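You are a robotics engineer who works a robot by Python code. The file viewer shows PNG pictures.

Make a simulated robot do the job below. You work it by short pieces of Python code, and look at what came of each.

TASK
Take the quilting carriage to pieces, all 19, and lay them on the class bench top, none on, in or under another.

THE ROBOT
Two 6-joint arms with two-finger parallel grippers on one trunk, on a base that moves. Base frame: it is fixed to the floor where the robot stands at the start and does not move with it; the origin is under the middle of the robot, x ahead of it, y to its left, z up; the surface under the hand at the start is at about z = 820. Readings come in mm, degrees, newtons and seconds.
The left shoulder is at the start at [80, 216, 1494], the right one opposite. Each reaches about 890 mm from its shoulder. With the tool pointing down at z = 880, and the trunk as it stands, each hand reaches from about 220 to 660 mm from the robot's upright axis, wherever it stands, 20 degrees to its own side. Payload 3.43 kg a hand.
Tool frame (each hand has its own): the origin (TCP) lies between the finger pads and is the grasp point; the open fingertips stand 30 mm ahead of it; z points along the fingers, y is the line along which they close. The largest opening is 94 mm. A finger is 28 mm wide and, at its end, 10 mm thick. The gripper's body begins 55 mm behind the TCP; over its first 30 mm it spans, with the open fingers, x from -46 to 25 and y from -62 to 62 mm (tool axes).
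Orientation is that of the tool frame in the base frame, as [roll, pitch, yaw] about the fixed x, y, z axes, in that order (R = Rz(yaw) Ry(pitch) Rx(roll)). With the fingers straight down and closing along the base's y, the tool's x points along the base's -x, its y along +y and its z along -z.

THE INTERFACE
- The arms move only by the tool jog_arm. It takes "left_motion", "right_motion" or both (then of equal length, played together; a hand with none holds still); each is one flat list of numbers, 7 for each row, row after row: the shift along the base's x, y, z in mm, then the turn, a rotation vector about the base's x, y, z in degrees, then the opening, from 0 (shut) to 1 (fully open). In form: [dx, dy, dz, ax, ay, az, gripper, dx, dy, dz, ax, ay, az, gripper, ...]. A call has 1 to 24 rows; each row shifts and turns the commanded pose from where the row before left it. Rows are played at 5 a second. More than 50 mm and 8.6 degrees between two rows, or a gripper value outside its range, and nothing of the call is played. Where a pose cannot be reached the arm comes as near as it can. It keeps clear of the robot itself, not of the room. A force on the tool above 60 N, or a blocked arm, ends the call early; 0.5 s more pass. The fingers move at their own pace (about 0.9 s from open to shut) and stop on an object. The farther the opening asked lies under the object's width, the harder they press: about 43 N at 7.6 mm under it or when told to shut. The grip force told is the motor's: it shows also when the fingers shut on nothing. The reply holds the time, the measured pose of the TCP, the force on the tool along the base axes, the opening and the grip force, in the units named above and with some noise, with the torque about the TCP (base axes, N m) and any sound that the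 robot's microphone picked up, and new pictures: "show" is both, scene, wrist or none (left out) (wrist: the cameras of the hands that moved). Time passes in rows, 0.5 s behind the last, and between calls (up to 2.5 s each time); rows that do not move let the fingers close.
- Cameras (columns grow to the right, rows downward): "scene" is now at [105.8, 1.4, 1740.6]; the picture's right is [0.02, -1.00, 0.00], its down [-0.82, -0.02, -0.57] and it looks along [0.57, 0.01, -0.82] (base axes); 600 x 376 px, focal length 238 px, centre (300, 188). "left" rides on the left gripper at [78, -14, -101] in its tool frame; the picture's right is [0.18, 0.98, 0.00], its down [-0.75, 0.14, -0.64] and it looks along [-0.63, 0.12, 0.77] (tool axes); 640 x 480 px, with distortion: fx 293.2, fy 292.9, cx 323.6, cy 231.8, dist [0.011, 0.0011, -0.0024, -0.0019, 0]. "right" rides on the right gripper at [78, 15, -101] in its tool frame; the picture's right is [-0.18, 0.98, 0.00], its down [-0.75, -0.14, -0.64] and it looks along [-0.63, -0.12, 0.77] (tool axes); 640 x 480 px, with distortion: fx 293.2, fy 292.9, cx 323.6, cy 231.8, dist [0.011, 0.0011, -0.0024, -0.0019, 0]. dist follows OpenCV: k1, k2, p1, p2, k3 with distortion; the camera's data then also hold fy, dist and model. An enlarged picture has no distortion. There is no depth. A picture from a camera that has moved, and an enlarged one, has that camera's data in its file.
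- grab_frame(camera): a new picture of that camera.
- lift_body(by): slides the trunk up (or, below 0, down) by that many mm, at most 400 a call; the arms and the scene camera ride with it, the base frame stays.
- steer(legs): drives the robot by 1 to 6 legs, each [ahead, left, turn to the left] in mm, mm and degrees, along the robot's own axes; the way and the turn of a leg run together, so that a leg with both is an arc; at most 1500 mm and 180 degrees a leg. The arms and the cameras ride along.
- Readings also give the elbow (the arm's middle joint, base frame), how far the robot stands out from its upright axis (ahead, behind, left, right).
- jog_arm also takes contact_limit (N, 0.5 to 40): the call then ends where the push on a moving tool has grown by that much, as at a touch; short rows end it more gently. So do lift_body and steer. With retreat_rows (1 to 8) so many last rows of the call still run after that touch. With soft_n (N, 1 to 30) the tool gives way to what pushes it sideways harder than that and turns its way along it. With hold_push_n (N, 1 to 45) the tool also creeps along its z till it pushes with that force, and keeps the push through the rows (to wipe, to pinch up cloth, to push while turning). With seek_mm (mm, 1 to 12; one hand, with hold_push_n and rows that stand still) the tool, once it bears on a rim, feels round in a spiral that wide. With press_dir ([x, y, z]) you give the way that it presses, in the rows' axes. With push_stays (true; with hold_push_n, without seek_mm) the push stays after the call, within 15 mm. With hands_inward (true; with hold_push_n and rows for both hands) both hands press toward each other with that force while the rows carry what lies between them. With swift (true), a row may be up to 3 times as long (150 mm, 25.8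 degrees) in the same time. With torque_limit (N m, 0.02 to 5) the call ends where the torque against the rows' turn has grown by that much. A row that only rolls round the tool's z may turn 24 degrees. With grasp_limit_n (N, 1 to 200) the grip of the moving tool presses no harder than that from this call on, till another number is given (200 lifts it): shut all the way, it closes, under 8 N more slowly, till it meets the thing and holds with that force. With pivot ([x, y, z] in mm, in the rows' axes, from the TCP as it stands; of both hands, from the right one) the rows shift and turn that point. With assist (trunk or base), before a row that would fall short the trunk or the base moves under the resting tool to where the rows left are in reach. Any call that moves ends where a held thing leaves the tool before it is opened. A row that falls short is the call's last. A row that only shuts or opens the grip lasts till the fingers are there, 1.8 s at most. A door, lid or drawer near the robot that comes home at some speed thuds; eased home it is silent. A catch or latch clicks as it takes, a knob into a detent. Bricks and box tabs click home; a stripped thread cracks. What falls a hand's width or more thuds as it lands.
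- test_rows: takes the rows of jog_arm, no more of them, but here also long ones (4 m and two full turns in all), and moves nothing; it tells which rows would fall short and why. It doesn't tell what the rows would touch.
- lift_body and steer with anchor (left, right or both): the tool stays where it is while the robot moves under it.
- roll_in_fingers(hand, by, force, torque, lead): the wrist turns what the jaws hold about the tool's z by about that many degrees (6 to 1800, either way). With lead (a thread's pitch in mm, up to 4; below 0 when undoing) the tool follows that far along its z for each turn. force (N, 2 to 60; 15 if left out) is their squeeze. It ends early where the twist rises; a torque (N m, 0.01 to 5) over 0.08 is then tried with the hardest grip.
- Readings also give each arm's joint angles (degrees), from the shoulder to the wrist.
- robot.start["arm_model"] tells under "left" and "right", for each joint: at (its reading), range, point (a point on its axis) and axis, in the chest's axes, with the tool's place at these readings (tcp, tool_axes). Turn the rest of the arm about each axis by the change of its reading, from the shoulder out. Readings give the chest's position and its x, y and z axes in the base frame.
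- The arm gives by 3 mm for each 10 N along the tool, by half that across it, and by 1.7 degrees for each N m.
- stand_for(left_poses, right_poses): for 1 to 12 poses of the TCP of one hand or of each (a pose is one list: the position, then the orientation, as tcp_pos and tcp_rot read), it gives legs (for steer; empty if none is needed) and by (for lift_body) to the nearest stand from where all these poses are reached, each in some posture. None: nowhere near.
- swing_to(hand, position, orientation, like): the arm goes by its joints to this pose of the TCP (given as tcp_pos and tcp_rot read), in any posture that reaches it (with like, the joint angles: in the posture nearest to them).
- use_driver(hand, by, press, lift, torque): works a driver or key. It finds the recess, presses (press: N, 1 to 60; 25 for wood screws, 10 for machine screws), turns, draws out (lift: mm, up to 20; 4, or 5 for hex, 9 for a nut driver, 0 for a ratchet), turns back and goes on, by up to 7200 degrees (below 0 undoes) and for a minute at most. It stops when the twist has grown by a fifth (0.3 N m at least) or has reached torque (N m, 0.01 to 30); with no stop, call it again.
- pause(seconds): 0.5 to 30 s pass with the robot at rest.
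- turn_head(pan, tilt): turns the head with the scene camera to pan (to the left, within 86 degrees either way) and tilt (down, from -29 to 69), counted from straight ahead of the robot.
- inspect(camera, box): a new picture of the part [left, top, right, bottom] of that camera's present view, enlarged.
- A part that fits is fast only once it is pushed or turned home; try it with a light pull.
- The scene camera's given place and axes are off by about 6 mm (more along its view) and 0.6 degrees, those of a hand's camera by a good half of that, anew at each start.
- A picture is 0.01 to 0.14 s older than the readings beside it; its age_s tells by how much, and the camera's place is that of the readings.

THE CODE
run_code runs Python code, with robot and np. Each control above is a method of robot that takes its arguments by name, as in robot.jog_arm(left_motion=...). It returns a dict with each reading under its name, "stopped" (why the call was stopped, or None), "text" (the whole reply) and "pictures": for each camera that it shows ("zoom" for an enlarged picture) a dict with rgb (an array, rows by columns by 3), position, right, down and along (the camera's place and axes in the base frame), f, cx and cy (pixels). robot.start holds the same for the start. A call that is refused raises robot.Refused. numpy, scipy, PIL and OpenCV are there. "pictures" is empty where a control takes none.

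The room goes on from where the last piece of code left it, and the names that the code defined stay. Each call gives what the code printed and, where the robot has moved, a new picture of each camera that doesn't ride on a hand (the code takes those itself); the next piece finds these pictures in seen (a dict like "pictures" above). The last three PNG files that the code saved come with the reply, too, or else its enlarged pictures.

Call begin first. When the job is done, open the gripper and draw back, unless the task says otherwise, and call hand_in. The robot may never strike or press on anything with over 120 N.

Request:
begin()

```text
The code runs in /workdir/runs/start0.
time: 0.0
left_tcp_pos: [578.3, 284.2, 1065.4]
left_tcp_rot: [-180.0, 0.1, -180.0]
left_ft_force: [0.8, -0.1, 0.0]
left_wrist_torque: [-0.02, 0.02, 0.02]
left_grip_width: 93.9
left_finger_force: 0.0
left_joint angles: [7.8, 26.2, 0.0, 85.7, 0.0, -111.9, -7.8]
left_elbow: [272.6, 243.7, 1185.8]
right_tcp_pos: [547.9, -244.7, 1064.3]
right_tcp_rot: [180.0, 0.0, -180.0]
right_ft_force: [0.0, 0.0, 0.9]
right_wrist_torque: [0.01, 0.01, 0.01]
right_grip_width: 94.2
right_finger_force: 0.0
right_joint angles: [3.5, 21.2, 0.0, 93.8, 0.0, -114.9, -3.5]
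right_elbow: [243.9, -226.4, 1167.6]
trunk travel left (down, up): [-825.0, 15.0]
robot x, y, heading: [0.9, -0.9, -0.1]
stands out: [624.0, 332.0, 346.0, 306.0]
chest position: [0.5, -0.2, 1494.5]
chest axes: [[1.0, 0.0, -0.0003], [0.0, 1.0, 0.0], [0.0003, 0.0, 1.0]]
head pan, tilt: [1.1, 55.0]
at 0 s; pictures: scene
```

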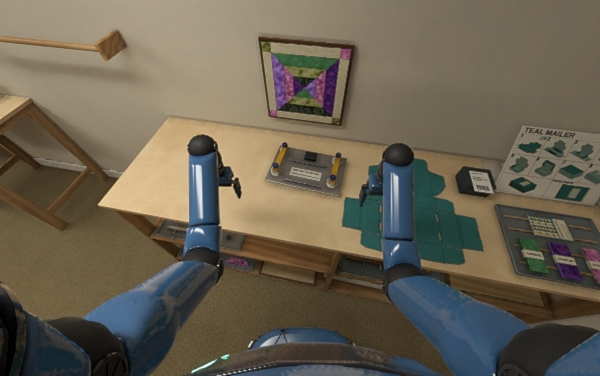

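```python
from PIL import Image
import cv2
def save(p,name):
    Image.fromarray(p['rgb']).save(name)
r=robot.inspect(camera='scene',box=[255,130,355,205])
print(r['text'])
save(r['pictures']['zoom'],'z1.png')
r=robot.grab_frame(camera='left'); save(r['pictures']['left'],'l.png')
r=robot.grab_frame(camera='right'); save(r['pictures']['right'],'r.png')
print(robot.start.keys())
print(robot.start['arm_model'])
```

```text
5.01 times; it has an f, cx and cy of its own
dict_keys(['stopped', 'text', 'time', 'left_tcp_pos', 'left_tcp_rot', 'left_ft_force', 'left_wrist_torque', 'left_grip_width', 'left_finger_force', 'left_joint angles', 'left_elbow', 'right_tcp_pos', 'right_tcp_rot', 'right_ft_force', 'right_wrist_torque', 'right_grip_width', 'right_finger_force', 'right_joint angles', 'right_elbow', 'trunk travel left (down, up)', 'robot x, y, heading', 'stands out', 'chest position', 'chest axes', 'head pan, tilt', 'pictures', 'arm_model'])
{'left': {'at': [7.8, 26.25, 0.0, 85.7, 0.0, -111.94, -7.8], 'range': [[-107.0, 107.0], [-66.0, 124.0], [0.0, 0.0], [2.0, 147.0], [-164.0, 164.0], [-115.0, 115.0], [-172.0, 172.0]], 'point': [[79.6, 215.6, 102.1], [79.6, 215.6, 0.2], [127.3, 222.1, -97.3], [271.4, 241.9, -308.4], [378.5, 256.5, -304.7], [576.9, 283.7, -224.0], [576.9, 283.7, -294.0]], 'axis': [[-0.0003, 0.0, 1.0], [0.1357, -0.9908, 0.0], [0.0, 0.0, 0.0], [0.1357, -0.9908, 0.0], [-0.9189, -0.1258, -0.3739], [0.1357, -0.9908, 0.0], [-0.0002, -0.0001, 1.0]], 'slides': [False, False, False, False, False, False, False], 'tcp': [576.9, 283.7, -429.0], 'tool_axes': [[-1.0, 0.0, -0.0002], [0.0, 1.0, 0.0001], [0.0002, 0.0001, -1.0]]}, 'right': {'at': [3.5, 21.16, 0.0, 93.76, 0.0, -114.92, -3.5], 'range': [[-107.0, 107.0], [-66.0, 124.0], [0.0, 0.0], [2.0, 147.0], [-164.0, 164.0],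 [-115.0, 115.0], [-172.0, 172.0]], 'point': [[79.6, -215.6, 102.1], [79.6, -215.6, 0.2], [118.8, -218.0, -101.2], [244.7, -225.7, -324.4], [352.3, -232.3, -315.1], [547.7, -244.3, -224.0], [547.8, -244.3, -294.0]], 'axis': [[0.0003, 0.0, -1.0], [-0.0611, -0.9981, 0.0], [0.0, 0.0, 0.0], [-0.0611, -0.9981, 0.0], [0.9051, -0.0554, 0.4216], [-0.0611, -0.9981, 0.0], [0.0003, 0.0, -1.0]], 'slides': [False, False, False, False, False, False, False], 'tcp': [547.8, -244.3, -429.0], 'tool_axes': [[-1.0, 0.0001, -0.0003], [0.0001, 1.0, 0.0], [0.0003, 0.0, -1.0]]}}
at 0 s; pictures: z1.png, l.png, r.png
```

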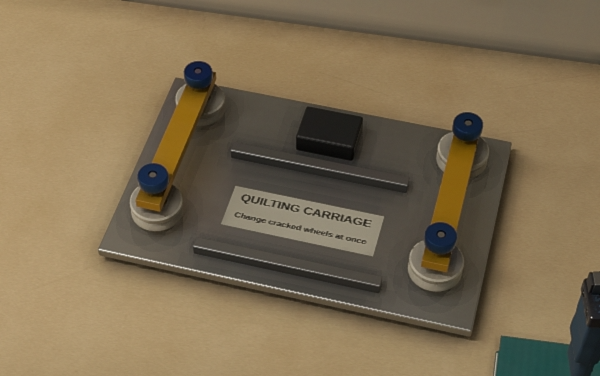

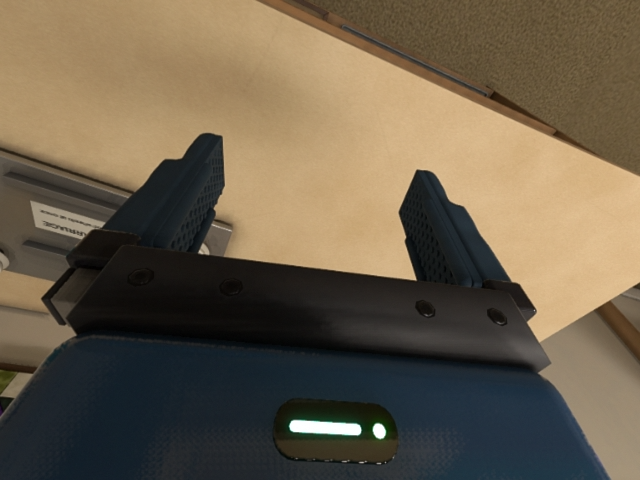

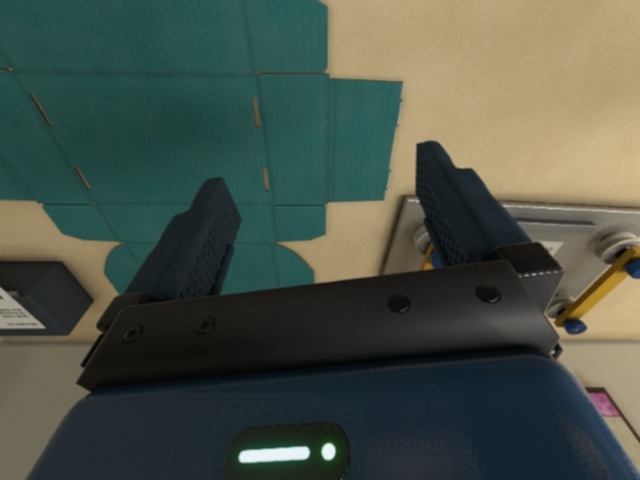

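```python
r=robot.inspect(camera='scene',box=[262,138,302,182]); save(r['pictures']['zoom'],'z1.png'); print(r['text'])
r=robot.inspect(camera='scene',box=[312,145,352,198]); save(r['pictures']['zoom'],'z2.png')
r=robot.inspect(camera='scene',box=[90,100,400,300]); save(r['pictures']['zoom'],'z3.png')
p=r['pictures']['zoom']
print({k:v for k,v in p.items() if k!='rgb'})
print({k:v for k,v in robot.start['pictures']['scene'].items() if k!='rgb'})
```

```text
8.55 times; it has an f, cx and cy of its own
{'position': array([1.0580e+02, 1.4000e+00, 1.7406e+03]), 'right': array([ 0.0191, -0.9998,  0.    ]), 'down': array([-0.8197, -0.0157, -0.5726]), 'along': array([ 0.5725,  0.0109, -0.8198]), 'f': 448.2, 'cx': 403.4, 'cy': 165.4, 'age_s': 0.084}
{'position': array([1.0580e+02, 1.4000e+00, 1.7406e+03]), 'right': array([ 0.0191, -0.9998,  0.    ]), 'down': array([-0.8197, -0.0157, -0.5726]), 'along': array([ 0.5725,  0.0109, -0.8198]), 'f': 238.4, 'cx': 300.0, 'cy': 188.0, 'age_s': 0.084}
at 0 s; pictures: z1.png, z2.png, z3.png
```

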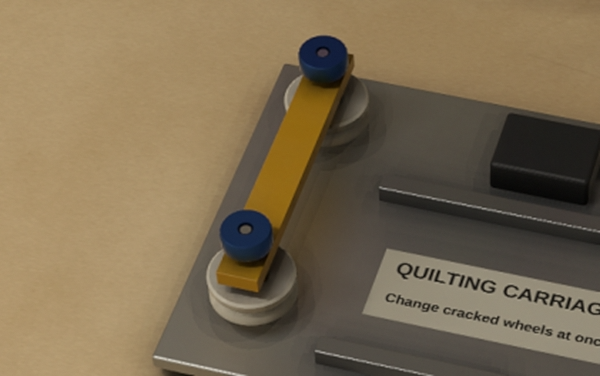

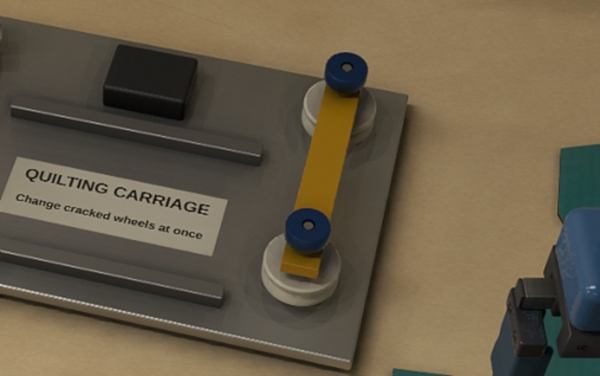

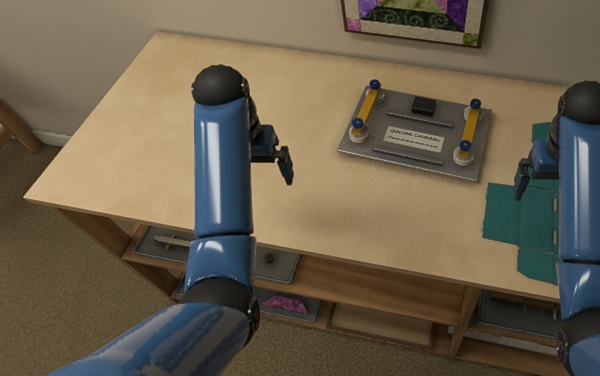

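```python
from scipy.spatial.transform import Rotation as Rot
np.set_printoptions(precision=1,suppress=True,linewidth=160)
def ray(p,u,v):
    if 'dist' in p and p.get('dist') is not None:
        K=np.array([[p['f'],0,p['cx']],[0,p.get('fy',p['f']),p['cy']],[0,0,1.]])
        x,y=cv2.undistortPoints(np.array([[[u,v]]],float),K,np.array(p['dist'],float))[0,0]
    else:
        x=(u-p['cx'])/p['f']; y=(v-p['cy'])/p['f']
    d=np.array(p['right'])*x+np.array(p['down'])*y+np.array(p['along'])
    return np.array(p['position'],float),d/np.linalg.norm(d)
def onz(p,u,v,z):
    o,d=ray(p,u,v); return o+d*(z-o[2])/d[2]
def proj(p,X):
    X=np.array(X,float)-p['position']
    c=np.array([X@p['right'],X@p['down'],X@p['along']])
    if 'dist' in p and p.get('dist') is not None:
        K=np.array([[p['f'],0,p['cx']],[0,p.get('fy',p['f']),p['cy']],[0,0,1.]])
        return cv2.projectPoints(c[None],np.zeros(3),np.zeros(3),K,np.array(p['dist'],float))[0][0,0]
    return np.array([p['cx']+p['f']*c[0]/c[2],p['cy']+p['f']*c[1]/c[2]])
def tri(rays):
    A=np.zeros((3,3));b=np.zeros(3)
    for o,d in rays:
        M=np.eye(3)-np.outer(d,d);A+=M;b+=M@o
    X=np.linalg.solve(A,b)
    return X,[float(np.linalg.norm(np.cross(X-o,d))) for o,d in rays]
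S=robot.start['pictures']['scene']
for n,(u,v) in dict(benchFL=(98,205),benchBL=(167,116),benchFR=(600,303),benchBR=(520,163),mailL=(343,226),mailL2=(345,197)).items(): print(n,onz(S,u,v,820))
Z=robot.inspect(camera='scene',box=[255,130,355,205])['pictures']['zoom']
for n,(u,v,z) in dict(pFL=(99,252,830),pFR=(472,333,830),pBR=(512,143,830),pBL=(176,78,830),nBL=(198,71,880),nFL=(152,175,880),nBR=(467,123,880),nFR=(441,236,880)).items(): print(n,onz(Z,u,v,z))
print(robot.grab_frame(camera='left')['pictures']['left'].keys())
```

```text
benchFL [638.4 918.  820. ]
benchBL [1257.7  817.5  820. ]
benchFR [  274.7 -1052.6   820. ]
benchBR [  925.  -1101.4   820. ]
mailL [ 555.7 -172.3  820. ]
mailL2 [ 702.3 -193.8  820. ]
pFL [783.5 181.6 830. ]
pFR [ 698.4 -166.1  830. ]
pBR [ 929.7 -224.1  830. ]
pBL [1015.2  123.7  830. ]
nBL [975.5  95.5 880. ]
nFL [837.6 131.2 880. ]
nBR [ 909.7 -170.4  880. ]
nFR [ 770.3 -136.7  880. ]
dict_keys(['position', 'right', 'down', 'along', 'f', 'cx', 'cy', 'fy', 'dist', 'model', 'age_s', 'rgb'])
at 0 s; pictures: 008_zoom.png
```

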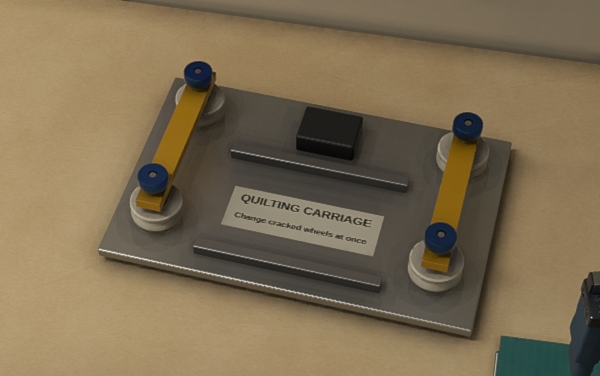

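```python
r=robot.turn_head(pan=0,tilt=69); save(r['pictures']['scene'],'z1.png')
L=[[975,95,850,180,0,180],[838,131,850,180,0,180],[975,95,950,180,0,180]]
R=[[910,-170,850,180,0,180],[770,-137,850,180,0,180],[910,-170,950,180,0,180]]
print(robot.stand_for(left_poses=L,right_poses=R)['text'])
r=robot.turn_head(pan=50,tilt=45); save(r['pictures']['scene'],'z2.png')
r=robot.turn_head(pan=-50,tilt=45); save(r['pictures']['scene'],'z3.png')
r=robot.turn_head(pan=0,tilt=55)
```

```text
legs: None
by: None
at 6 s; pictures: scene, z1.png, z2.png, z3.png
```

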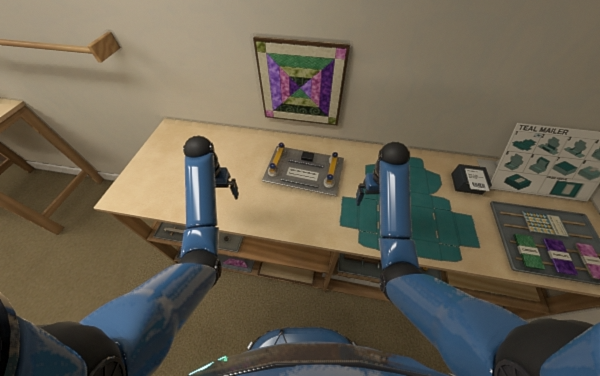

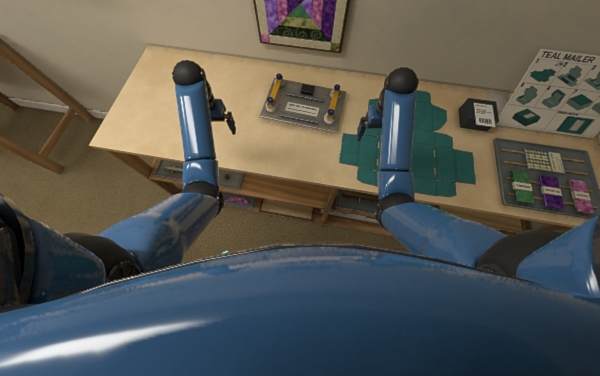

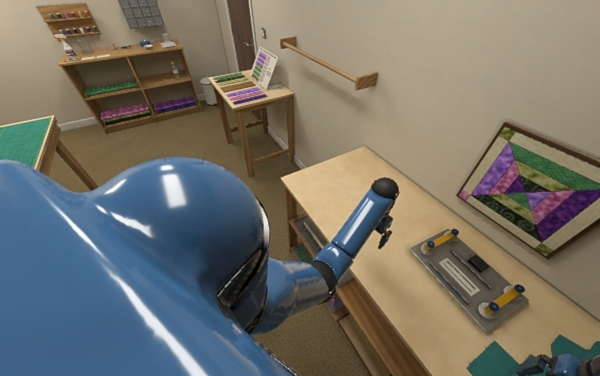

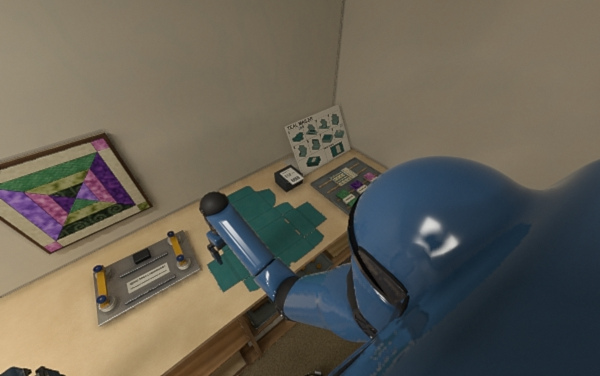

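```python
for nm,kw in dict(a=dict(left_poses=L),b=dict(right_poses=R),c=dict(left_poses=L[:1]),d=dict(left_poses=L[1:2]),e=dict(right_poses=R[:1]),f=dict(right_poses=R[1:2]),g=dict(left_poses=L[:2],right_poses=R[:2])).items():
    print(nm,robot.stand_for(**kw)['text'].replace('\n','; '))
print(robot.test_rows(left_motion=[975-578,95-284,-200,0,0,0,1])['text'])
print(robot.test_rows(left_motion=[200,-100,-200,0,0,0,1])['text'])
```

```text
a legs: [[225.0, 75.0, 0.0], [0.0, 0.0, -30.0]]; by: -200.0
b legs: [[150.0, 0.0, 0.0], [0.0, 0.0, 30.0]]; by: -200.0
c legs: [[225.0, 75.0, 0.0], [0.0, 0.0, -30.0]]; by: -300.0
d legs: [[225.0, 75.0, 0.0], [0.0, 0.0, -15.0]]; by: -200.0
e legs: [[150.0, 0.0, 0.0], [0.0, 0.0, 30.0]]; by: -300.0
f legs: [[225.0, 75.0, 0.0]]; by: -200.0
g legs: None; by: None
left hand would fall short: row 1 (row 1: the arm is stretched; short by 334.0 mm and 0.0 degrees; no clear posture reaches the last pose from here; it does with the base 300.0 mm ahead and 0.0 to the left and the trunk moved by -300.0; with assist the robot looks for a place from which the rows are in reach)
left hand would fall short: row 1 (row 1: the arm is stretched; short by 147.0 mm and 0.0 degrees; no clear posture reaches the last pose from here; it does with the base 100.0 mm ahead and 0.0 to the left and the trunk moved by -300.0; with assist the robot looks for a place from which the rows are in reach)
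at 6 s; pictures: scene
```

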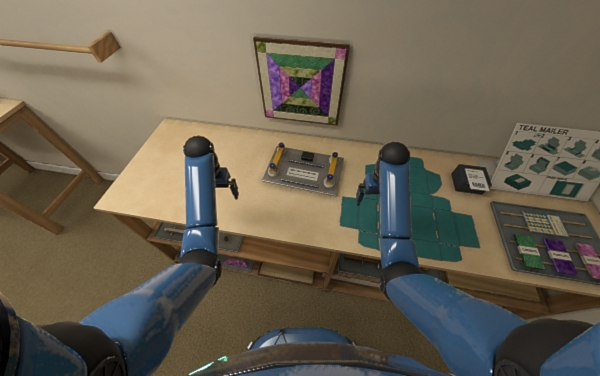

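```python
import time
ST={}
def upd(r):
    for k,v in r.items():
        if k not in('pictures','text'): ST[k]=v
    return r
upd(robot.pause(seconds=0.5))
GR={'left':1.0,'right':1.0}
def pos(h): return np.array(ST[h+'_tcp_pos'],float)
def rot(h): return Rot.from_euler('xyz',ST[h+'_tcp_rot'],degrees=True)
def down(yaw,pitch=0):
    # yaw 0: camera on -x side, closing along y
    return Rot.from_euler('z',yaw,degrees=True)*Rot.from_euler('y',pitch,degrees=True)*Rot.from_euler('xyz',[180,0,180],degrees=True)
def brief(h):
    return f"{h} p={pos(h)} r={np.array(ST[h+'_tcp_rot'])} F={np.array(ST[h+'_ft_force'])} T={ST[h+'_wrist_torque']} w={ST[h+'_grip_width']} f={ST[h+'_finger_force']} j={ST[h+'_joint angles']} chest={ST['chest position'][2]} stop={ST['stopped']}"
def mkrows(h,p=None,R=None,g=None,step=40,astep=8,d=None):
    dp=np.zeros(3) if p is None else np.array(p,float)-pos(h)
    if d is not None: dp=np.array(d,float)
    rv=np.zeros(3) if R is None else (R*rot(h).inv()).as_rotvec(degrees=True)
    n=int(max(1,np.ceil(np.linalg.norm(dp)/step),np.ceil(np.linalg.norm(rv)/astep)))
    if g is None: g=GR[h]
    return [list(map(float,[*(dp/n),*(rv/n),g])) for _ in range(n)]
def play(h,rows,**kw):
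    r=None
    for i in range(0,len(rows),24):
        r=upd(robot.jog_arm(**{h+'_motion':[x for row in rows[i:i+24] for x in row]},**kw))
        GR[h]=rows[min(i+23,len(rows)-1)][6]
        if r['stopped']: print('STOPPED',r['stopped']); break
    for line in r['text'].split('\n'):
        if not any(line.startswith(k) for k in ('time','left_','right_','trunk travel','robot x','stands out','chest','head pan')): print('  >',line)
    return r
def move(h,p=None,R=None,g=None,step=40,astep=8,d=None,test=True,**kw):
    rows=mkrows(h,p,R,g,step,astep,d)
    if test:
        tot=np.sum(rows,0); k=min(len(rows),12)
        t=robot.test_rows(**{h+'_motion':[float(x) for _ in range(k) for x in [*(tot[:6]/k),rows[0][6]]]})['text']
        if 'fall short' in t and 'no row' not in t.lower(): raise RuntimeError(t)
    return play(h,rows,**kw)
def cam(h):
    return robot.grab_frame(camera=h)['pictures'][h]
def zoom(c,box): return robot.inspect(camera=c,box=[int(b) for b in box])['pictures']['zoom']
print(robot.test_rows(left_motion=[-50,0,0,0,0,0,1])['text'])
```

```text
left hand would fall short: row 1 (row 1: joint 5 at its end (1 is at the shoulder); short by 11.0 mm and 0.0 degrees; no clear posture reaches the last pose from here; it does with the base -71.0 mm ahead and 71.0 to the left; it does with the tool turned by [15.0, 0.0, 0.0] degrees about the base axes; with assist the robot looks for a place from which the rows are in reach)
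at 7 s; pictures: scene
```

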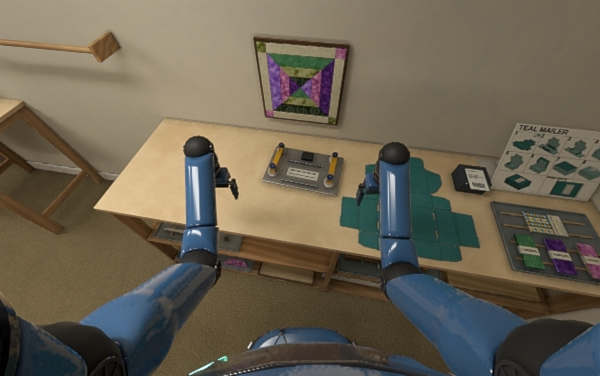

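```python
print(robot.test_rows(left_motion=[0,0,-60,0,0,0,1])['text'])
r=move('left',p=[450,284,1000]); print(brief('left'))
r=move('left',R=down(-140)); print(brief('left'))
save(cam('left'),'l.png')
```

```text
every row is in reach
  > left joints allow a turn about the tool's z of: [160.0, -180.0]
left p=[ 449.2  283.4 1001.2] r=[179.9   0.2 180. ] F=[ 0.3 -0.3 -0.2] T=[0.02, -0.02, 0.01] w=93.9 f=0.0 j=[10.6, 4.3, 0.0, 105.0, 0.0, -109.1, -10.6] chest=1494.3 stop=None
  > left joints allow a turn about the tool's z of: [20.0, -320.0]
left p=[449.6 283.  998.9] r=[180.   -0.4  39.8] F=[0.2 0.2 0.3] T=[0.03, 0.0, -0.01] w=93.9 f=0.1 j=[10.3, 4.0, 0.0, 105.1, -0.2, -108.8, -150.6] chest=1493.9 stop=None
at 12 s; pictures: scene, l.png
```

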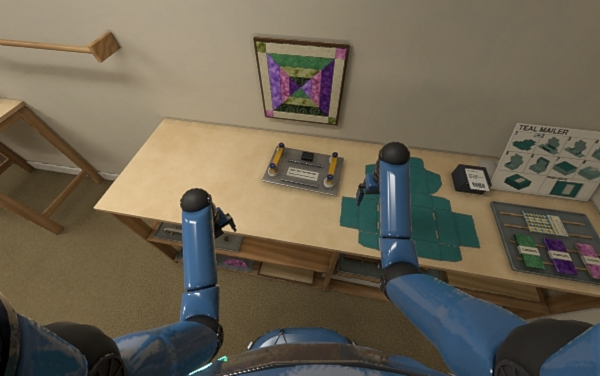

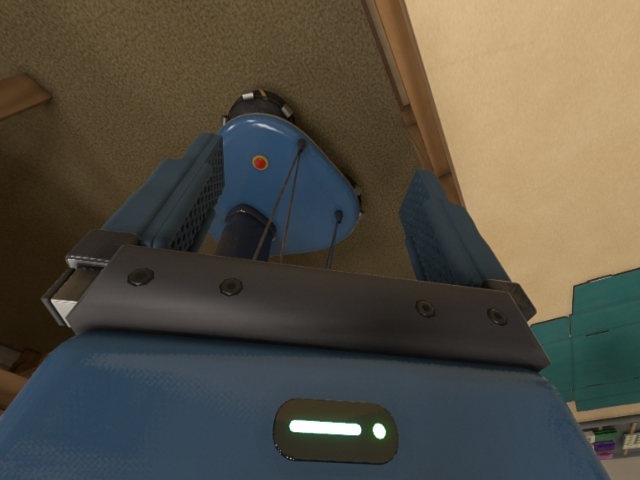

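```python
P=cam('left')
for n,(u,v,z) in dict(w1=(262,92,90),w1a=(226,118,90),w1b=(294,115,90),w2=(363,200,90),w2a=(355,185,90),body=(255,114,200),body2=(358,210,200),edge1=(404,0,820),edge2=(462,200,820)).items(): print(n,onz(P,u,v,z))
save(zoom('left',[200,0,480,260]),'z1.png')
r=move('left',R=down(-20)); r=move('left',R=down(-20,0),p=[400,283,980])
P2=cam('left');save(P2,'l.png')
save(zoom('scene',[130,210,430,360]),'z2.png')
```

```text
w1 [185.7 268.9  90. ]
w1a [ 31.9 290.   90. ]
w1b [215.6 152.4  90. ]
w2 [ 200.9 -274.7   90. ]
w2a [ 216.7 -196.3   90. ]
body [158.9 248.7 200. ]
body2 [ 193.6 -232.3  200. ]
edge1 [541.3 298.5 820. ]
edge2 [503.7 100.4 820. ]
  > left joints allow a turn about the tool's z of: [140.0, -200.0]
  > left joints allow a turn about the tool's z of: [140.0, -200.0]
at 17 s; pictures: scene, z1.png, l.png, z2.png
```

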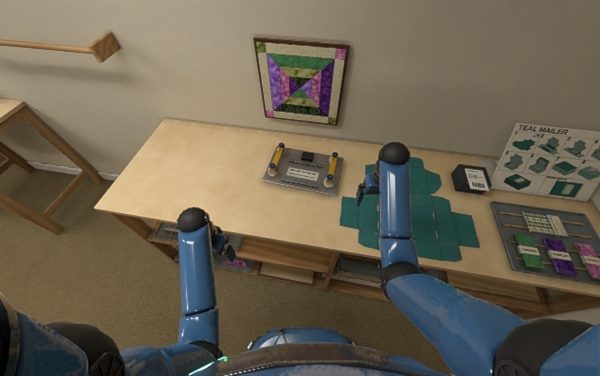

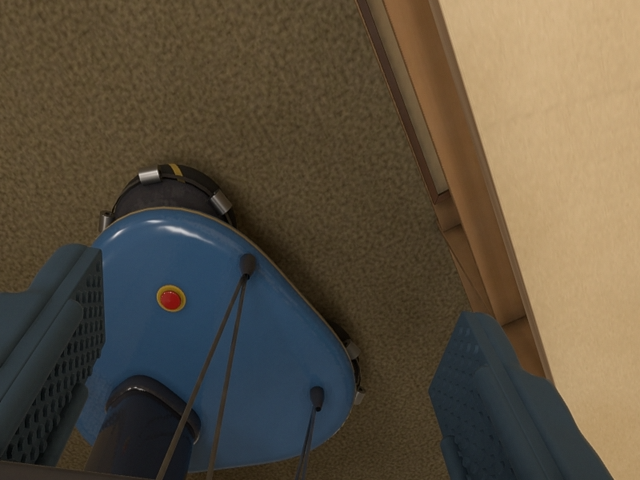

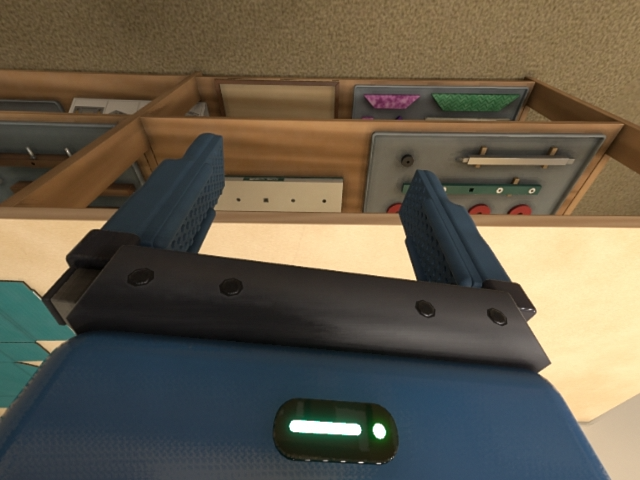

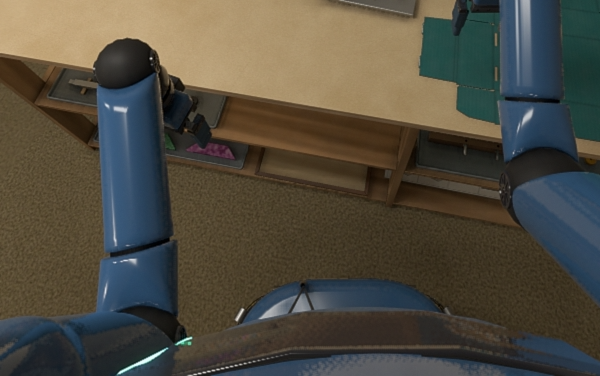

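```python
Z2=zoom('scene',[130,210,430,360])
X,e=tri([ray(P2,195,72),ray(Z2,390,203)]);print(X,e)
X,e=tri([ray(P2,141,117),ray(Z2,397,170)]);print(X,e)
for u,v in[(20,68),(195,72),(528,78)]: print('floor',onz(P2,u,v,0),onz(P2,u,v,80))
for u,v in[(20,218),(320,223),(620,228)]: print('edge',onz(P2,u,v,820))
print(P2['position'])
```

```text
[ 480.3 -174.9  -38.6] [0.09347060660184642, 0.09347060660195775]
[ 482.3 -158.   386.9] [5.519564787843527, 5.519564787843463]
floor [ 378.6 -709.7    0. ] [ 374.5 -635.1   80. ]
floor [ 474.7 -158.5    0. ] [ 463.5 -124.7   80. ]
floor [673.8 923.7   0. ] [647.8 877.4  80. ]
edge [465.3 -65.8 820. ]
edge [524.8 259.1 820. ]
edge [588.5 593.7 820. ]
[ 322.7  298.  1079.6]
at 17 s; pictures: 045_zoom.png
```

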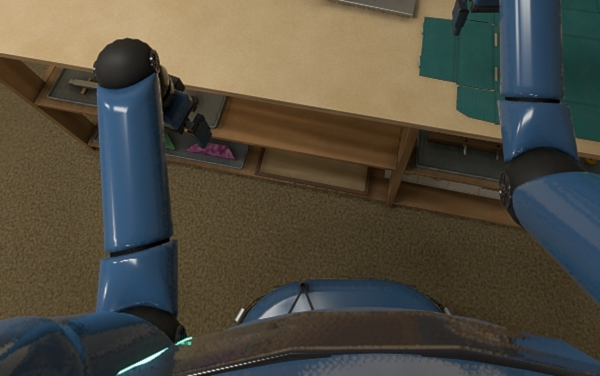

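```python
r=move('left',R=down(0),p=[520,284,1030]); print(brief('left'))
TH=np.radians(-10.6); N=np.array([np.cos(TH),np.sin(TH),0]); T=np.array([-np.sin(TH),np.cos(TH),0]); O=np.array([477.,0,0])
def uv(X): X=np.array([X[0],X[1],0.])-O; return np.array([X@N,X@T])
def xyz(u,v,z): return O+u*N+v*T+np.array([0,0,z])
print(uv([857,-21]), uv(ST['robot x, y, heading']))
def goto(u,v,head=-10.6,**kw):
    x,y,hd=ST['robot x, y, heading']; P=xyz(u,v,0); d=P[:2]-[x,y]; a=np.radians(hd)
    legs=[]
    dh=head-hd
    if abs(dh)>0.7:
        legs.append([0,0,float(dh)]); a=np.radians(head)
    legs.append([float(d@[np.cos(a),np.sin(a)]),float(d@[-np.sin(a),np.cos(a)]),0])
    r=upd(robot.steer(legs=legs,**kw)); print(legs,r['stopped'],ST['robot x, y, heading'],uv(ST['robot x, y, heading']),ST['stands out']); return r
r=goto(-290,50); print(r['text'])
```

```text
> left joints allow a turn about the tool's z of: [160.0, -180.0]
left p=[ 517.   284.5 1026.1] r=[-179.9   -0.2 -180. ] F=[ 0.5  0.1 -0.6] T=[-0.01, -0.01, -0.04] w=93.9 f=0.1 j=[9.0, 15.6, 0.0, 95.1, 0.1, -110.9, -8.9] chest=1493.9 stop=None
[377.4  49.3] [-467.8  -88.5]
[[0, 0, -10.5], [177.8099635145513, 138.46387984095068, 0]] None [195.4, 105.4, -10.9] [-296.2   51.8] [595.0, 368.0, 369.0, 378.0]
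time: 21.6
left_tcp_pos: [759.2, 286.7, 1026.7]
left_tcp_rot: [-180.0, -0.2, 169.0]
left_ft_force: [0.5, 0.5, -0.2]
left_wrist_torque: [-0.02, 0.02, 0.05]
left_grip_width: 93.9
left_finger_force: 0.0
left_joint angles: [8.9, 15.6, 0.0, 95.0, -0.1, -110.8, -9.0]
left_elbow: [449.6, 298.2, 1155.0]
right_tcp_pos: [688.7, -236.9, 1063.2]
right_tcp_rot: [-179.9, -0.1, 169.1]
right_ft_force: [-0.2, -0.4, -0.3]
right_wrist_torque: [0.03, 0.01, 0.01]
right_grip_width: 94.2
right_finger_force: 0.0
right_joint angles: [3.5, 21.2, 0.0, 93.8, 0.0, -114.9, -3.5]
right_elbow: [395.8, -162.9, 1167.7]
trunk travel left (down, up): [-825.0, 15.0]
robot x, y, heading: [195.4, 105.4, -10.9]
stands out: [595.0, 368.0, 369.0, 378.0]
chest position: [197.5, 106.8, 1494.8]
chest axes: [[0.982, -0.1886, -0.0009], [0.1886, 0.982, -0.0005], [0.001, 0.0004, 1.0]]
head pan, tilt: [0.1, 55.1]
at 22 s; pictures: scene
```

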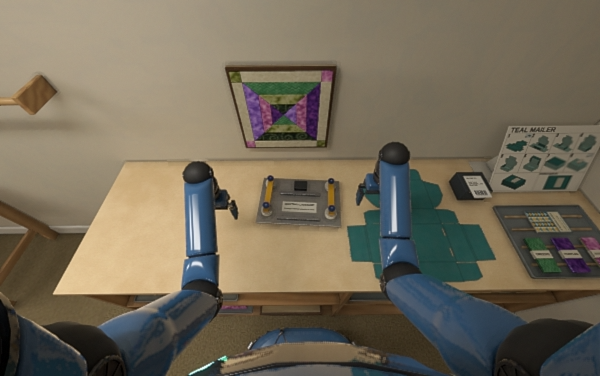

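```python
HD=-10.6
def bd(yaw=0,pitch=0): return down(HD+yaw,pitch)
r=move('left',R=bd(0,-45),p=xyz(190,200,1000)); print(brief('left'))
r=move('left',R=bd(0,-45),p=xyz(190,200,930)); print(brief('left'))
P=cam('left'); save(P,'l.png')
c=proj(P,[838,131,860]); print(c)
save(zoom('left',[c[0]-70,c[1]-55,c[0]+70,c[1]+50]),'z1.png')
```

```text
> left joints allow a turn about the tool's z of: [190.0, -150.0]
left p=[ 698.4  162.1 1002.3] r=[179.7  45.  169.3] F=[-0.1  0.3 -0.2] T=[0.02, -0.03, -0.03] w=93.9 f=0.1 j=[-14.4, -14.2, 0.0, 113.4, -12.9, -55.9, 17.8] chest=1494.3 stop=None
  > left joints allow a turn about the tool's z of: [190.0, -150.0]
left p=[701.  161.5 928.8] r=[-179.6   45.   169.9] F=[-0.6 -0.6  0.2] T=[-0.01, 0.0, 0.01] w=93.9 f=0.1 j=[-14.0, -13.1, 0.0, 99.3, -14.6, -43.0, 21.3] chest=1494.0 stop=None
[307.4 165.8]
at 24 s; pictures: scene, l.png, z1.png
```

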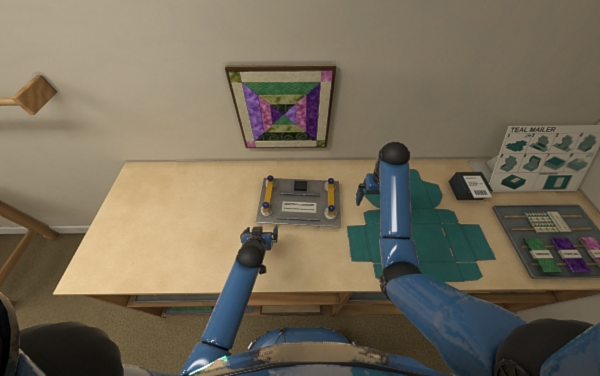

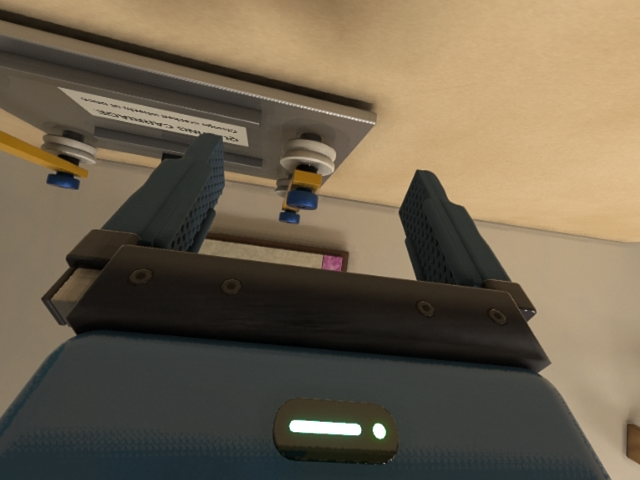

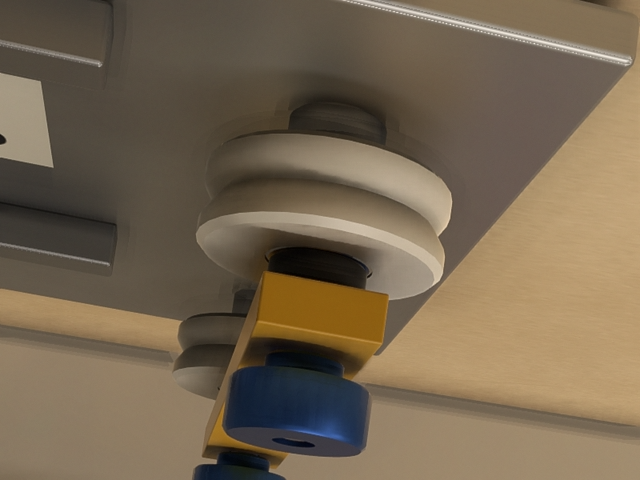

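```python
def virt(c,X,half=60,size=(720,720),P=None):
    """upright virtual view centred at X; half = half width in mm at X"""
    X=np.array(X,float)
    if P is None: P=cam(c) if c!='scene' else robot.grab_frame(camera='scene')['pictures']['scene']
    o=np.array(P['position'],float); a=X-o; D=np.linalg.norm(a); a/=D
    rt=np.cross(a,[0,0,1.]); rt/=np.linalg.norm(rt); dn=np.cross(a,rt)
    f=size[0]/2/half*D
    V=dict(position=o,right=rt,down=dn,along=a,f=f,cx=size[0]/2,cy=size[1]/2)
    cs=np.array([proj(P,X+rt*sx*half+dn*sy*half*size[1]/size[0]) for sx in(-1,1) for sy in(-1,1)])
    H,W=P['rgb'].shape[:2]
    b=[max(0,cs[:,0].min()-2),max(0,cs[:,1].min()-2),min(W,cs[:,0].max()+2),min(H,cs[:,1].max()+2)]
    Z=zoom(c,b)
    Kz=np.array([[Z['f'],0,Z['cx']],[0,Z['f'],Z['cy']],[0,0,1]]);Kv=np.array([[f,0,V['cx']],[0,f,V['cy']],[0,0,1]])
    Hm=Kz@np.array([Z['right'],Z['down'],Z['along']])@np.array([rt,dn,a]).T@np.linalg.inv(Kv)
    V['position']=np.array(Z['position'],float)
    V['rgb']=cv2.warpPerspective(Z['rgb'],Hm,size,flags=cv2.INTER_CUBIC|cv2.WARP_INVERSE_MAP)
    return V
def gam(img,g=0.7): return (255*(img/255.)**g).astype(np.uint8)
def sv(V,name,g=0.7): Image.fromarray(gam(V['rgb'],g)).save(name)
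V1=virt('left',[840,131,870],50); sv(V1,'z1.png')
r=move('left',R=bd(0,-50),p=xyz(190,200,890)); print(brief('left'))
V2=virt('left',[840,131,870],50); sv(V2,'z2.png')
r=move('left',R=bd(-35,-50),p=xyz(230,310,900)); print(brief('left'))
V3=virt('left',[840,131,870],50); sv(V3,'z3.png')
```

```text
> left joints allow a turn about the tool's z of: [200.0, -140.0]
left p=[700.7 162.1 890.9] r=[180.   50.1 169.2] F=[-0.8  0.1 -0.1] T=[-0.01, 0.0, 0.01] w=93.9 f=0.1 j=[-15.0, -12.8, 0.0, 89.2, -24.3, -29.4, 31.2] chest=1493.3 stop=None
  > left joints allow a turn about the tool's z of: [90.0, -250.0]
left p=[759.2 262.3 897.3] r=[179.6  49.9 133.9] F=[-0.4  0.1  0. ] T=[-0.02, 0.01, 0.01] w=93.9 f=0.0 j=[23.0, 0.3, 0.0, 77.7, 49.9, -57.7, -78.3] chest=1493.2 stop=None
at 27 s; pictures: scene, z1.png, z2.png, z3.png
```

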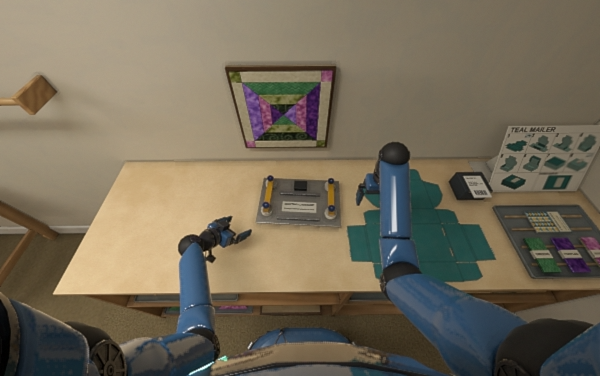

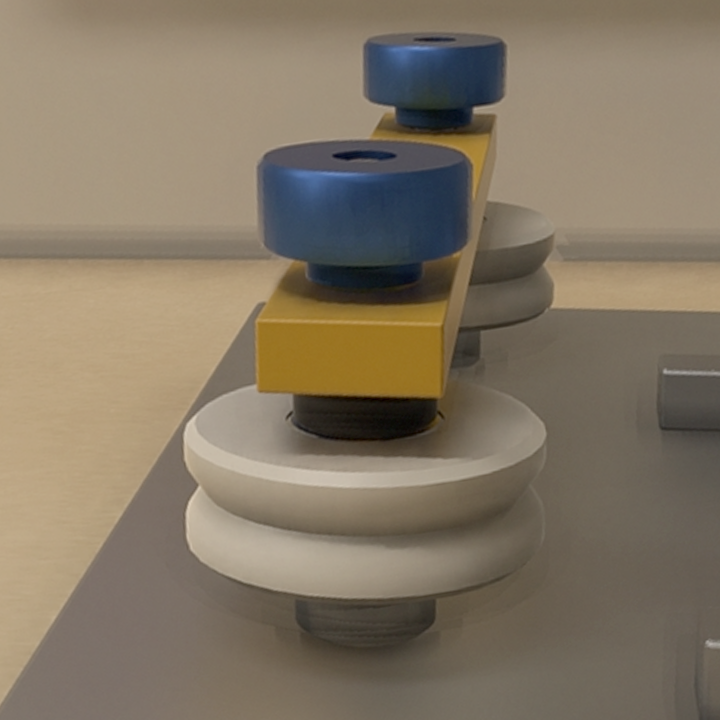

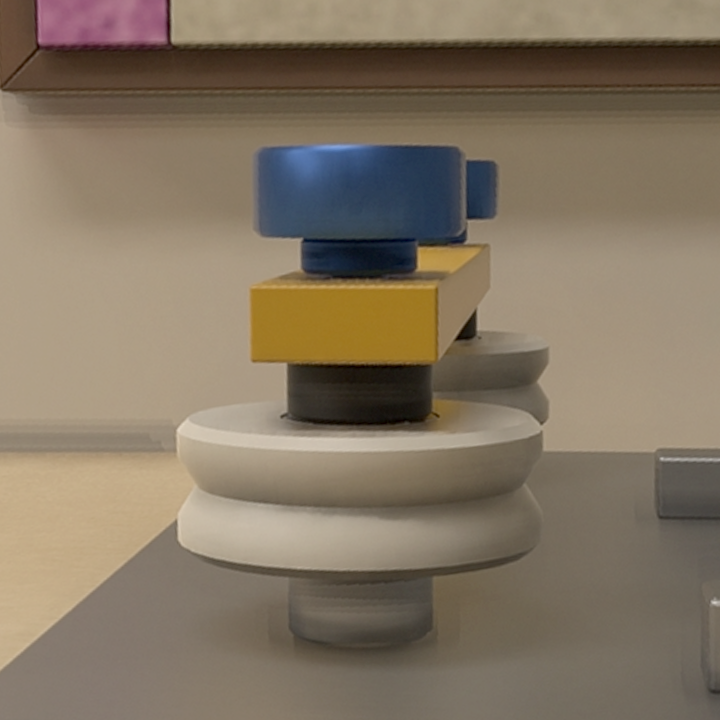

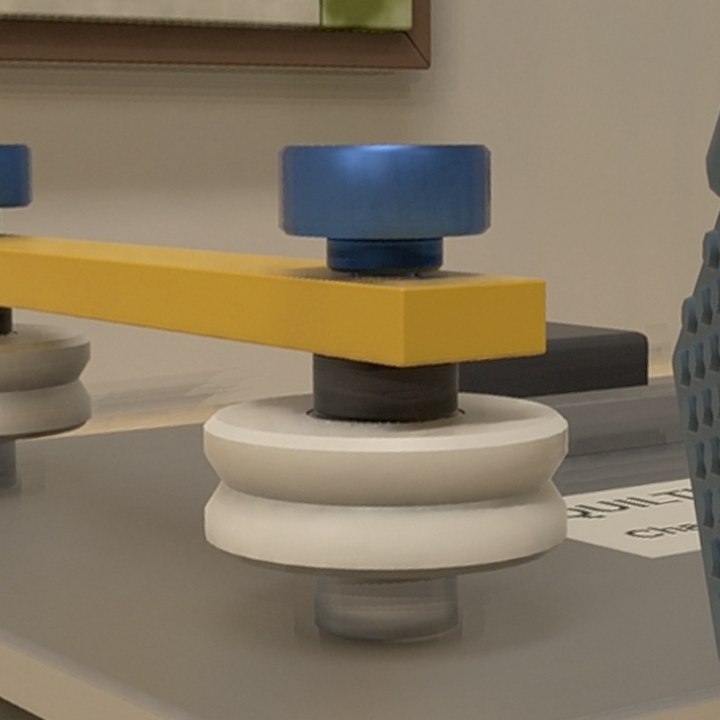

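```python
X,e=tri([ray(V1,365,155),ray(V2,359,148),ray(V3,385,147)]);print('nut top',X,e,uv(X))
def hz(V,u,v,A,rad=0):
    o,d=ray(V,u,v); D=np.hypot(*(np.array(A[:2])-o[:2]))-rad
    return (o+d*D/np.hypot(d[0],d[1]))[2]
for nm,V,u,ls in(('V2',V2,359,[('nut top',146,15),('nut head bot',238,15),('nut bot',277,8),('bar bot',363,18),('sp bot',423,10),('wheel top',444,24),('wheel bot',580,24),('plate',647,10)]),):
    for n,v,rad in ls: print(n,round(hz(V,u,v,X,rad),1))
D=np.linalg.norm(X-V2['position']); s=D/V2['f']
print('nut',(466-253)*s,'neck',(417-301)*s,'sp',(433-288)*s,'wheel',(543-177)*s,'low',(433-289)*s,'bar',(439-251)*s*(D-18)/D)
for V in(V1,V2,V3): print(V['position'])
```

```text
nut top [835.2 131.4 899.4] [0.41250540316874806, 0.46046314708476305, 0.06260123234303805] [328.  195.1]
nut top 899.2
nut head bot 887.5
nut bot 882.2
bar bot 871.7
sp bot 863.0
wheel top 862.1
wheel bot 844.9
plate 833.0
nut 28.946151042514426 neck 15.764101037237904 sp 19.70512629654738 wheel 49.73845672094028 low 19.56922887381257 bar 23.8175991309834
[574.7 171.1 945.1]
[572.6 171.  894.7]
[660.3 342.7 901.5]
at 27 s; pictures: none, as the robot has not moved
```

```python
r=move('left',d=[0,0,80],R=bd(-35,-30)); print(brief('left'))
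r=move('left',R=bd(-80,0),p=xyz(-30,560,980)); print(brief('left'))
Pa=cam('left'); save(Pa,'l.png')
Va=virt('left',xyz(-60,300,60),300,P=Pa); sv(Va,'z1.png')
r=move('left',R=bd(-80,0),p=xyz(-30,760,980)); print(brief('left'))
Vb=virt('left',xyz(-60,300,60),300); sv(Vb,'z2.png')
```

```text
> left joints allow a turn about the tool's z of: [120.0, -220.0]
left p=[762.  261.4 979. ] r=[-179.8   29.9  134.8] F=[ 1.  -0.4 -1.2] T=[0.06, -0.02, 0.0] w=93.9 f=0.0 j=[15.7, 3.2, 0.0, 97.4, 22.8, -81.1, -49.8] chest=1493.3 stop=None
  > left joints allow a turn about the tool's z of: [30.0, -310.0]
left p=[551.3 555.8 978.3] r=[-179.8    0.3   89.1] F=[ 0.3  0.2 -0.8] T=[0.02, 0.0, -0.01] w=93.9 f=0.0 j=[58.1, -0.9, 0.0, 107.0, 0.1, -106.4, -138.1] chest=1493.3 stop=None
  > left joints allow a turn about the tool's z of: [20.0, -320.0]
left p=[585.9 754.4 980.8] r=[-179.9    0.1   89.7] F=[ 0.1 -0.6  0.2] T=[0.02, -0.02, 0.01] w=93.9 f=0.0 j=[69.8, 28.9, 0.0, 66.3, -0.1, -95.3, -149.3] chest=1493.3 stop=None
at 33 s; pictures: scene, l.png, z1.png, z2.png
```

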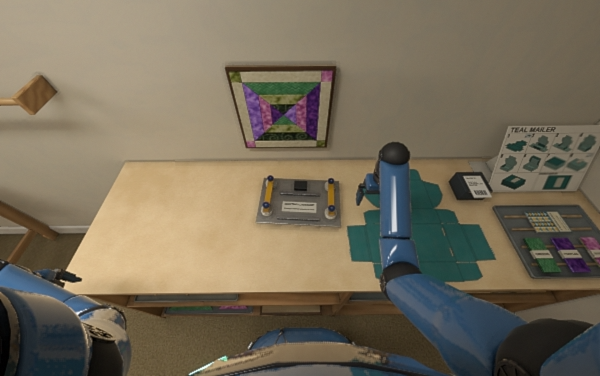

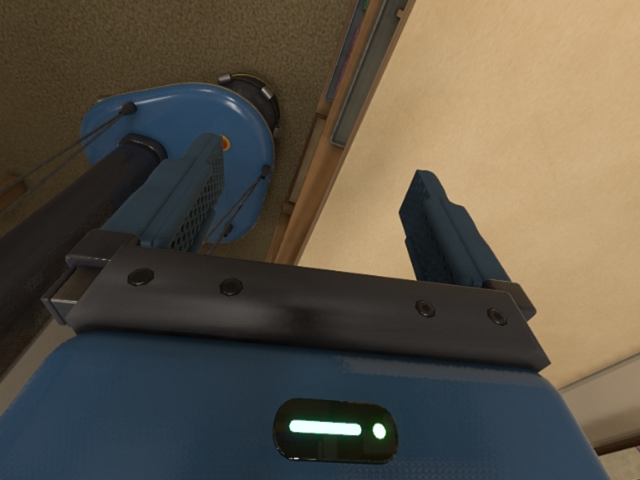

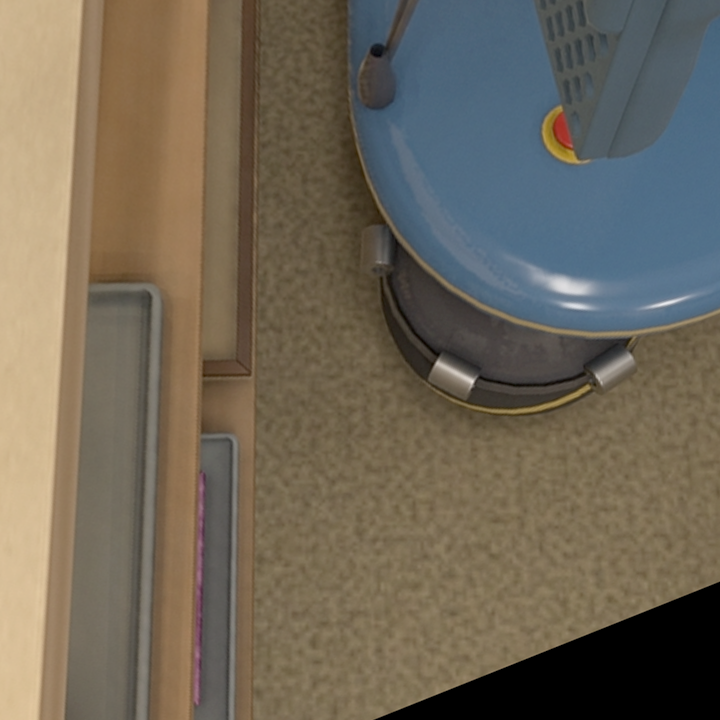

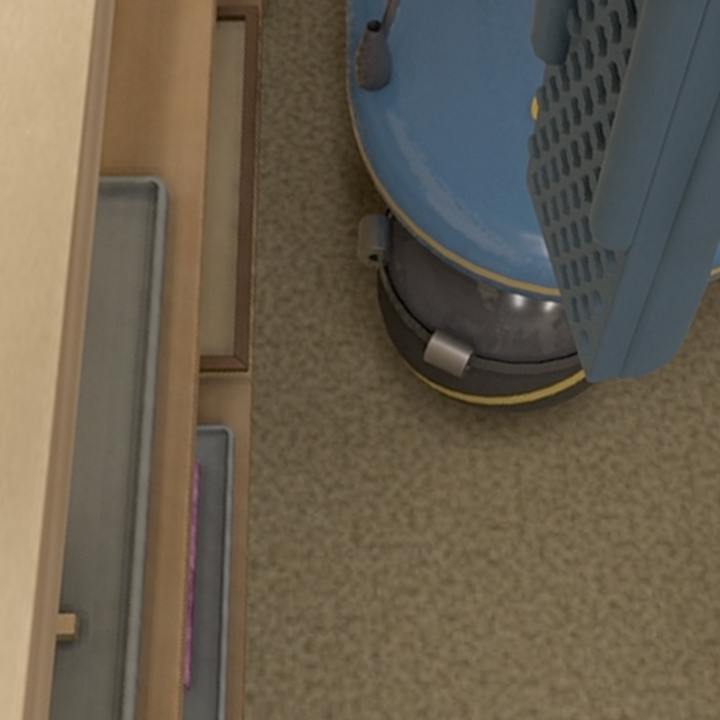

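```python
r=move('left',R=bd(-80,0),p=xyz(-80,600,1000)); print(brief('left'))
r=upd(robot.steer(legs=[[48,-10,0]])); print(r['stopped'],ST['robot x, y, heading'],uv(ST['robot x, y, heading']))
Vb=virt('left',xyz(-20,300,60),300); sv(Vb,'z2.png')
```

```text
> left joints allow a turn about the tool's z of: [20.0, -320.0]
left p=[ 509.4  605.1 1000.9] r=[179.9  -0.2  89.1] F=[ 0.1 -1.1  0.3] T=[0.01, 0.02, 0.0] w=93.9 f=0.1 j=[68.1, 1.8, 0.0, 108.2, -0.1, -109.8, -148.1] chest=1493.3 stop=None
None [245.3, 89.7, -10.9] [-244.2   45.5]
at 37 s; pictures: scene, z2.png
```

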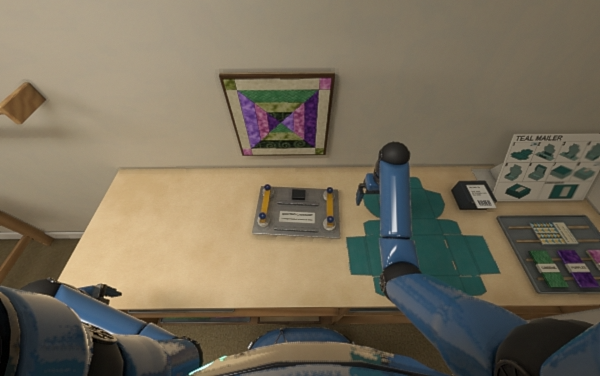

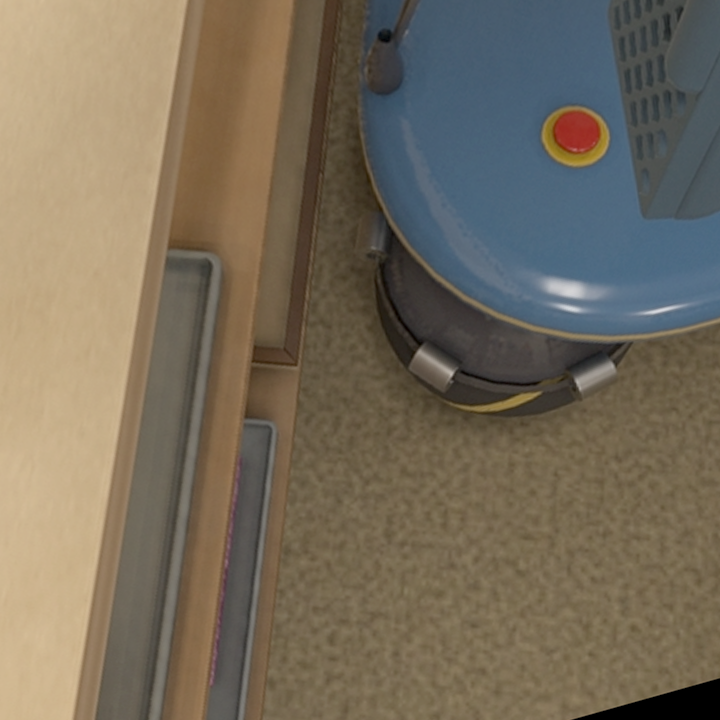

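```python
def chest(): return ST['chest position'][2]
def park(h):
    s=1 if h=='left' else -1
    b=uv(ST['robot x, y, heading'])
    tgt=xyz(b[0]+540,b[1]+s*330,chest()-230)
    return move(h,p=tgt,R=bd(0,-70))
r=park('right'); print(brief('right'))
r=move('left',R=bd(-40,0),p=xyz(150,400,1000)); print(brief('left'))
r=move('left',R=bd(0,0),p=xyz(300,195,980)); print(brief('left'))
def topv(c,X,half=40,size=720,P=None):
    """orthographic top view on plane z=X[2]; up = bench normal"""
    X=np.array(X,float)
    if P is None: P=cam(c) if c!='scene' else robot.grab_frame(camera='scene')['pictures']['scene']
    cs=np.array([proj(P,X+N*sx*half+T*sy*half) for sx in(-1,1) for sy in(-1,1)])
    H,W=P['rgb'].shape[:2]
    b=[max(0,cs[:,0].min()-2),max(0,cs[:,1].min()-2),min(W,cs[:,0].max()+2),min(H,cs[:,1].max()+2)]
    Z=fixcam(c,zoom(c,b))
    s=2*half/size
    o=X+N*half+T*half
    A=np.array([-T*s,-N*s,o-Z['position']]).T
    Kz=np.array([[Z['f'],0,Z['cx']],[0,Z['f'],Z['cy']],[0,0,1]])
    Hm=Kz@np.array([Z['right'],Z['down'],Z['along']])@A
    img=cv2.warpPerspective(Z['rgb'],Hm,(size,size),flags=cv2.INTER_CUBIC|cv2.WARP_INVERSE_MAP)
    return dict(rgb=img,o=o,s=s,Z=Z,H=Hm,X=X)
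def tw(V,u,v): return V['o']-T*V['s']*u-N*V['s']*v
def fixcam(c,Z): return Z
A=topv('left',[835.2,131.4,899.3],30); sv(A,'z1.png'); save(cam('left'),'l.png')
```

```text
> right joints allow a turn about the tool's z of: [190.0, -150.0]
right p=[ 712.4 -334.8 1265.1] r=[179.8  70.3 169.5] F=[ 0.4 -0.3 -0.8] T=[-0.02, -0.01, 0.0] w=94.2 f=0.0 j=[22.7, 1.0, 0.0, 134.9, 23.4, -68.9, -17.0] chest=1493.7 stop=None
  > left joints allow a turn about the tool's z of: [100.0, -230.0]
left p=[ 701.2  364.1 1002.8] r=[-180.    -0.1  129.4] F=[ 0.5 -0.2  0.4] T=[-0.03, 0.02, -0.04] w=93.9 f=0.0 j=[24.0, 0.3, 0.0, 110.1, 0.0, -110.3, -63.8] chest=1493.0 stop=None
  > left joints allow a turn about the tool's z of: [180.0, -160.0]
left p=[806.  139.  976.6] r=[179.9  -0.2 169.5] F=[0.7 0.3 0.7] T=[0.0, 0.01, -0.01] w=93.9 f=0.1 j=[-7.3, 18.3, 0.0, 82.1, -0.1, -100.6, 7.5] chest=1492.8 stop=None
at 43 s; pictures: scene, z1.png, l.png
```

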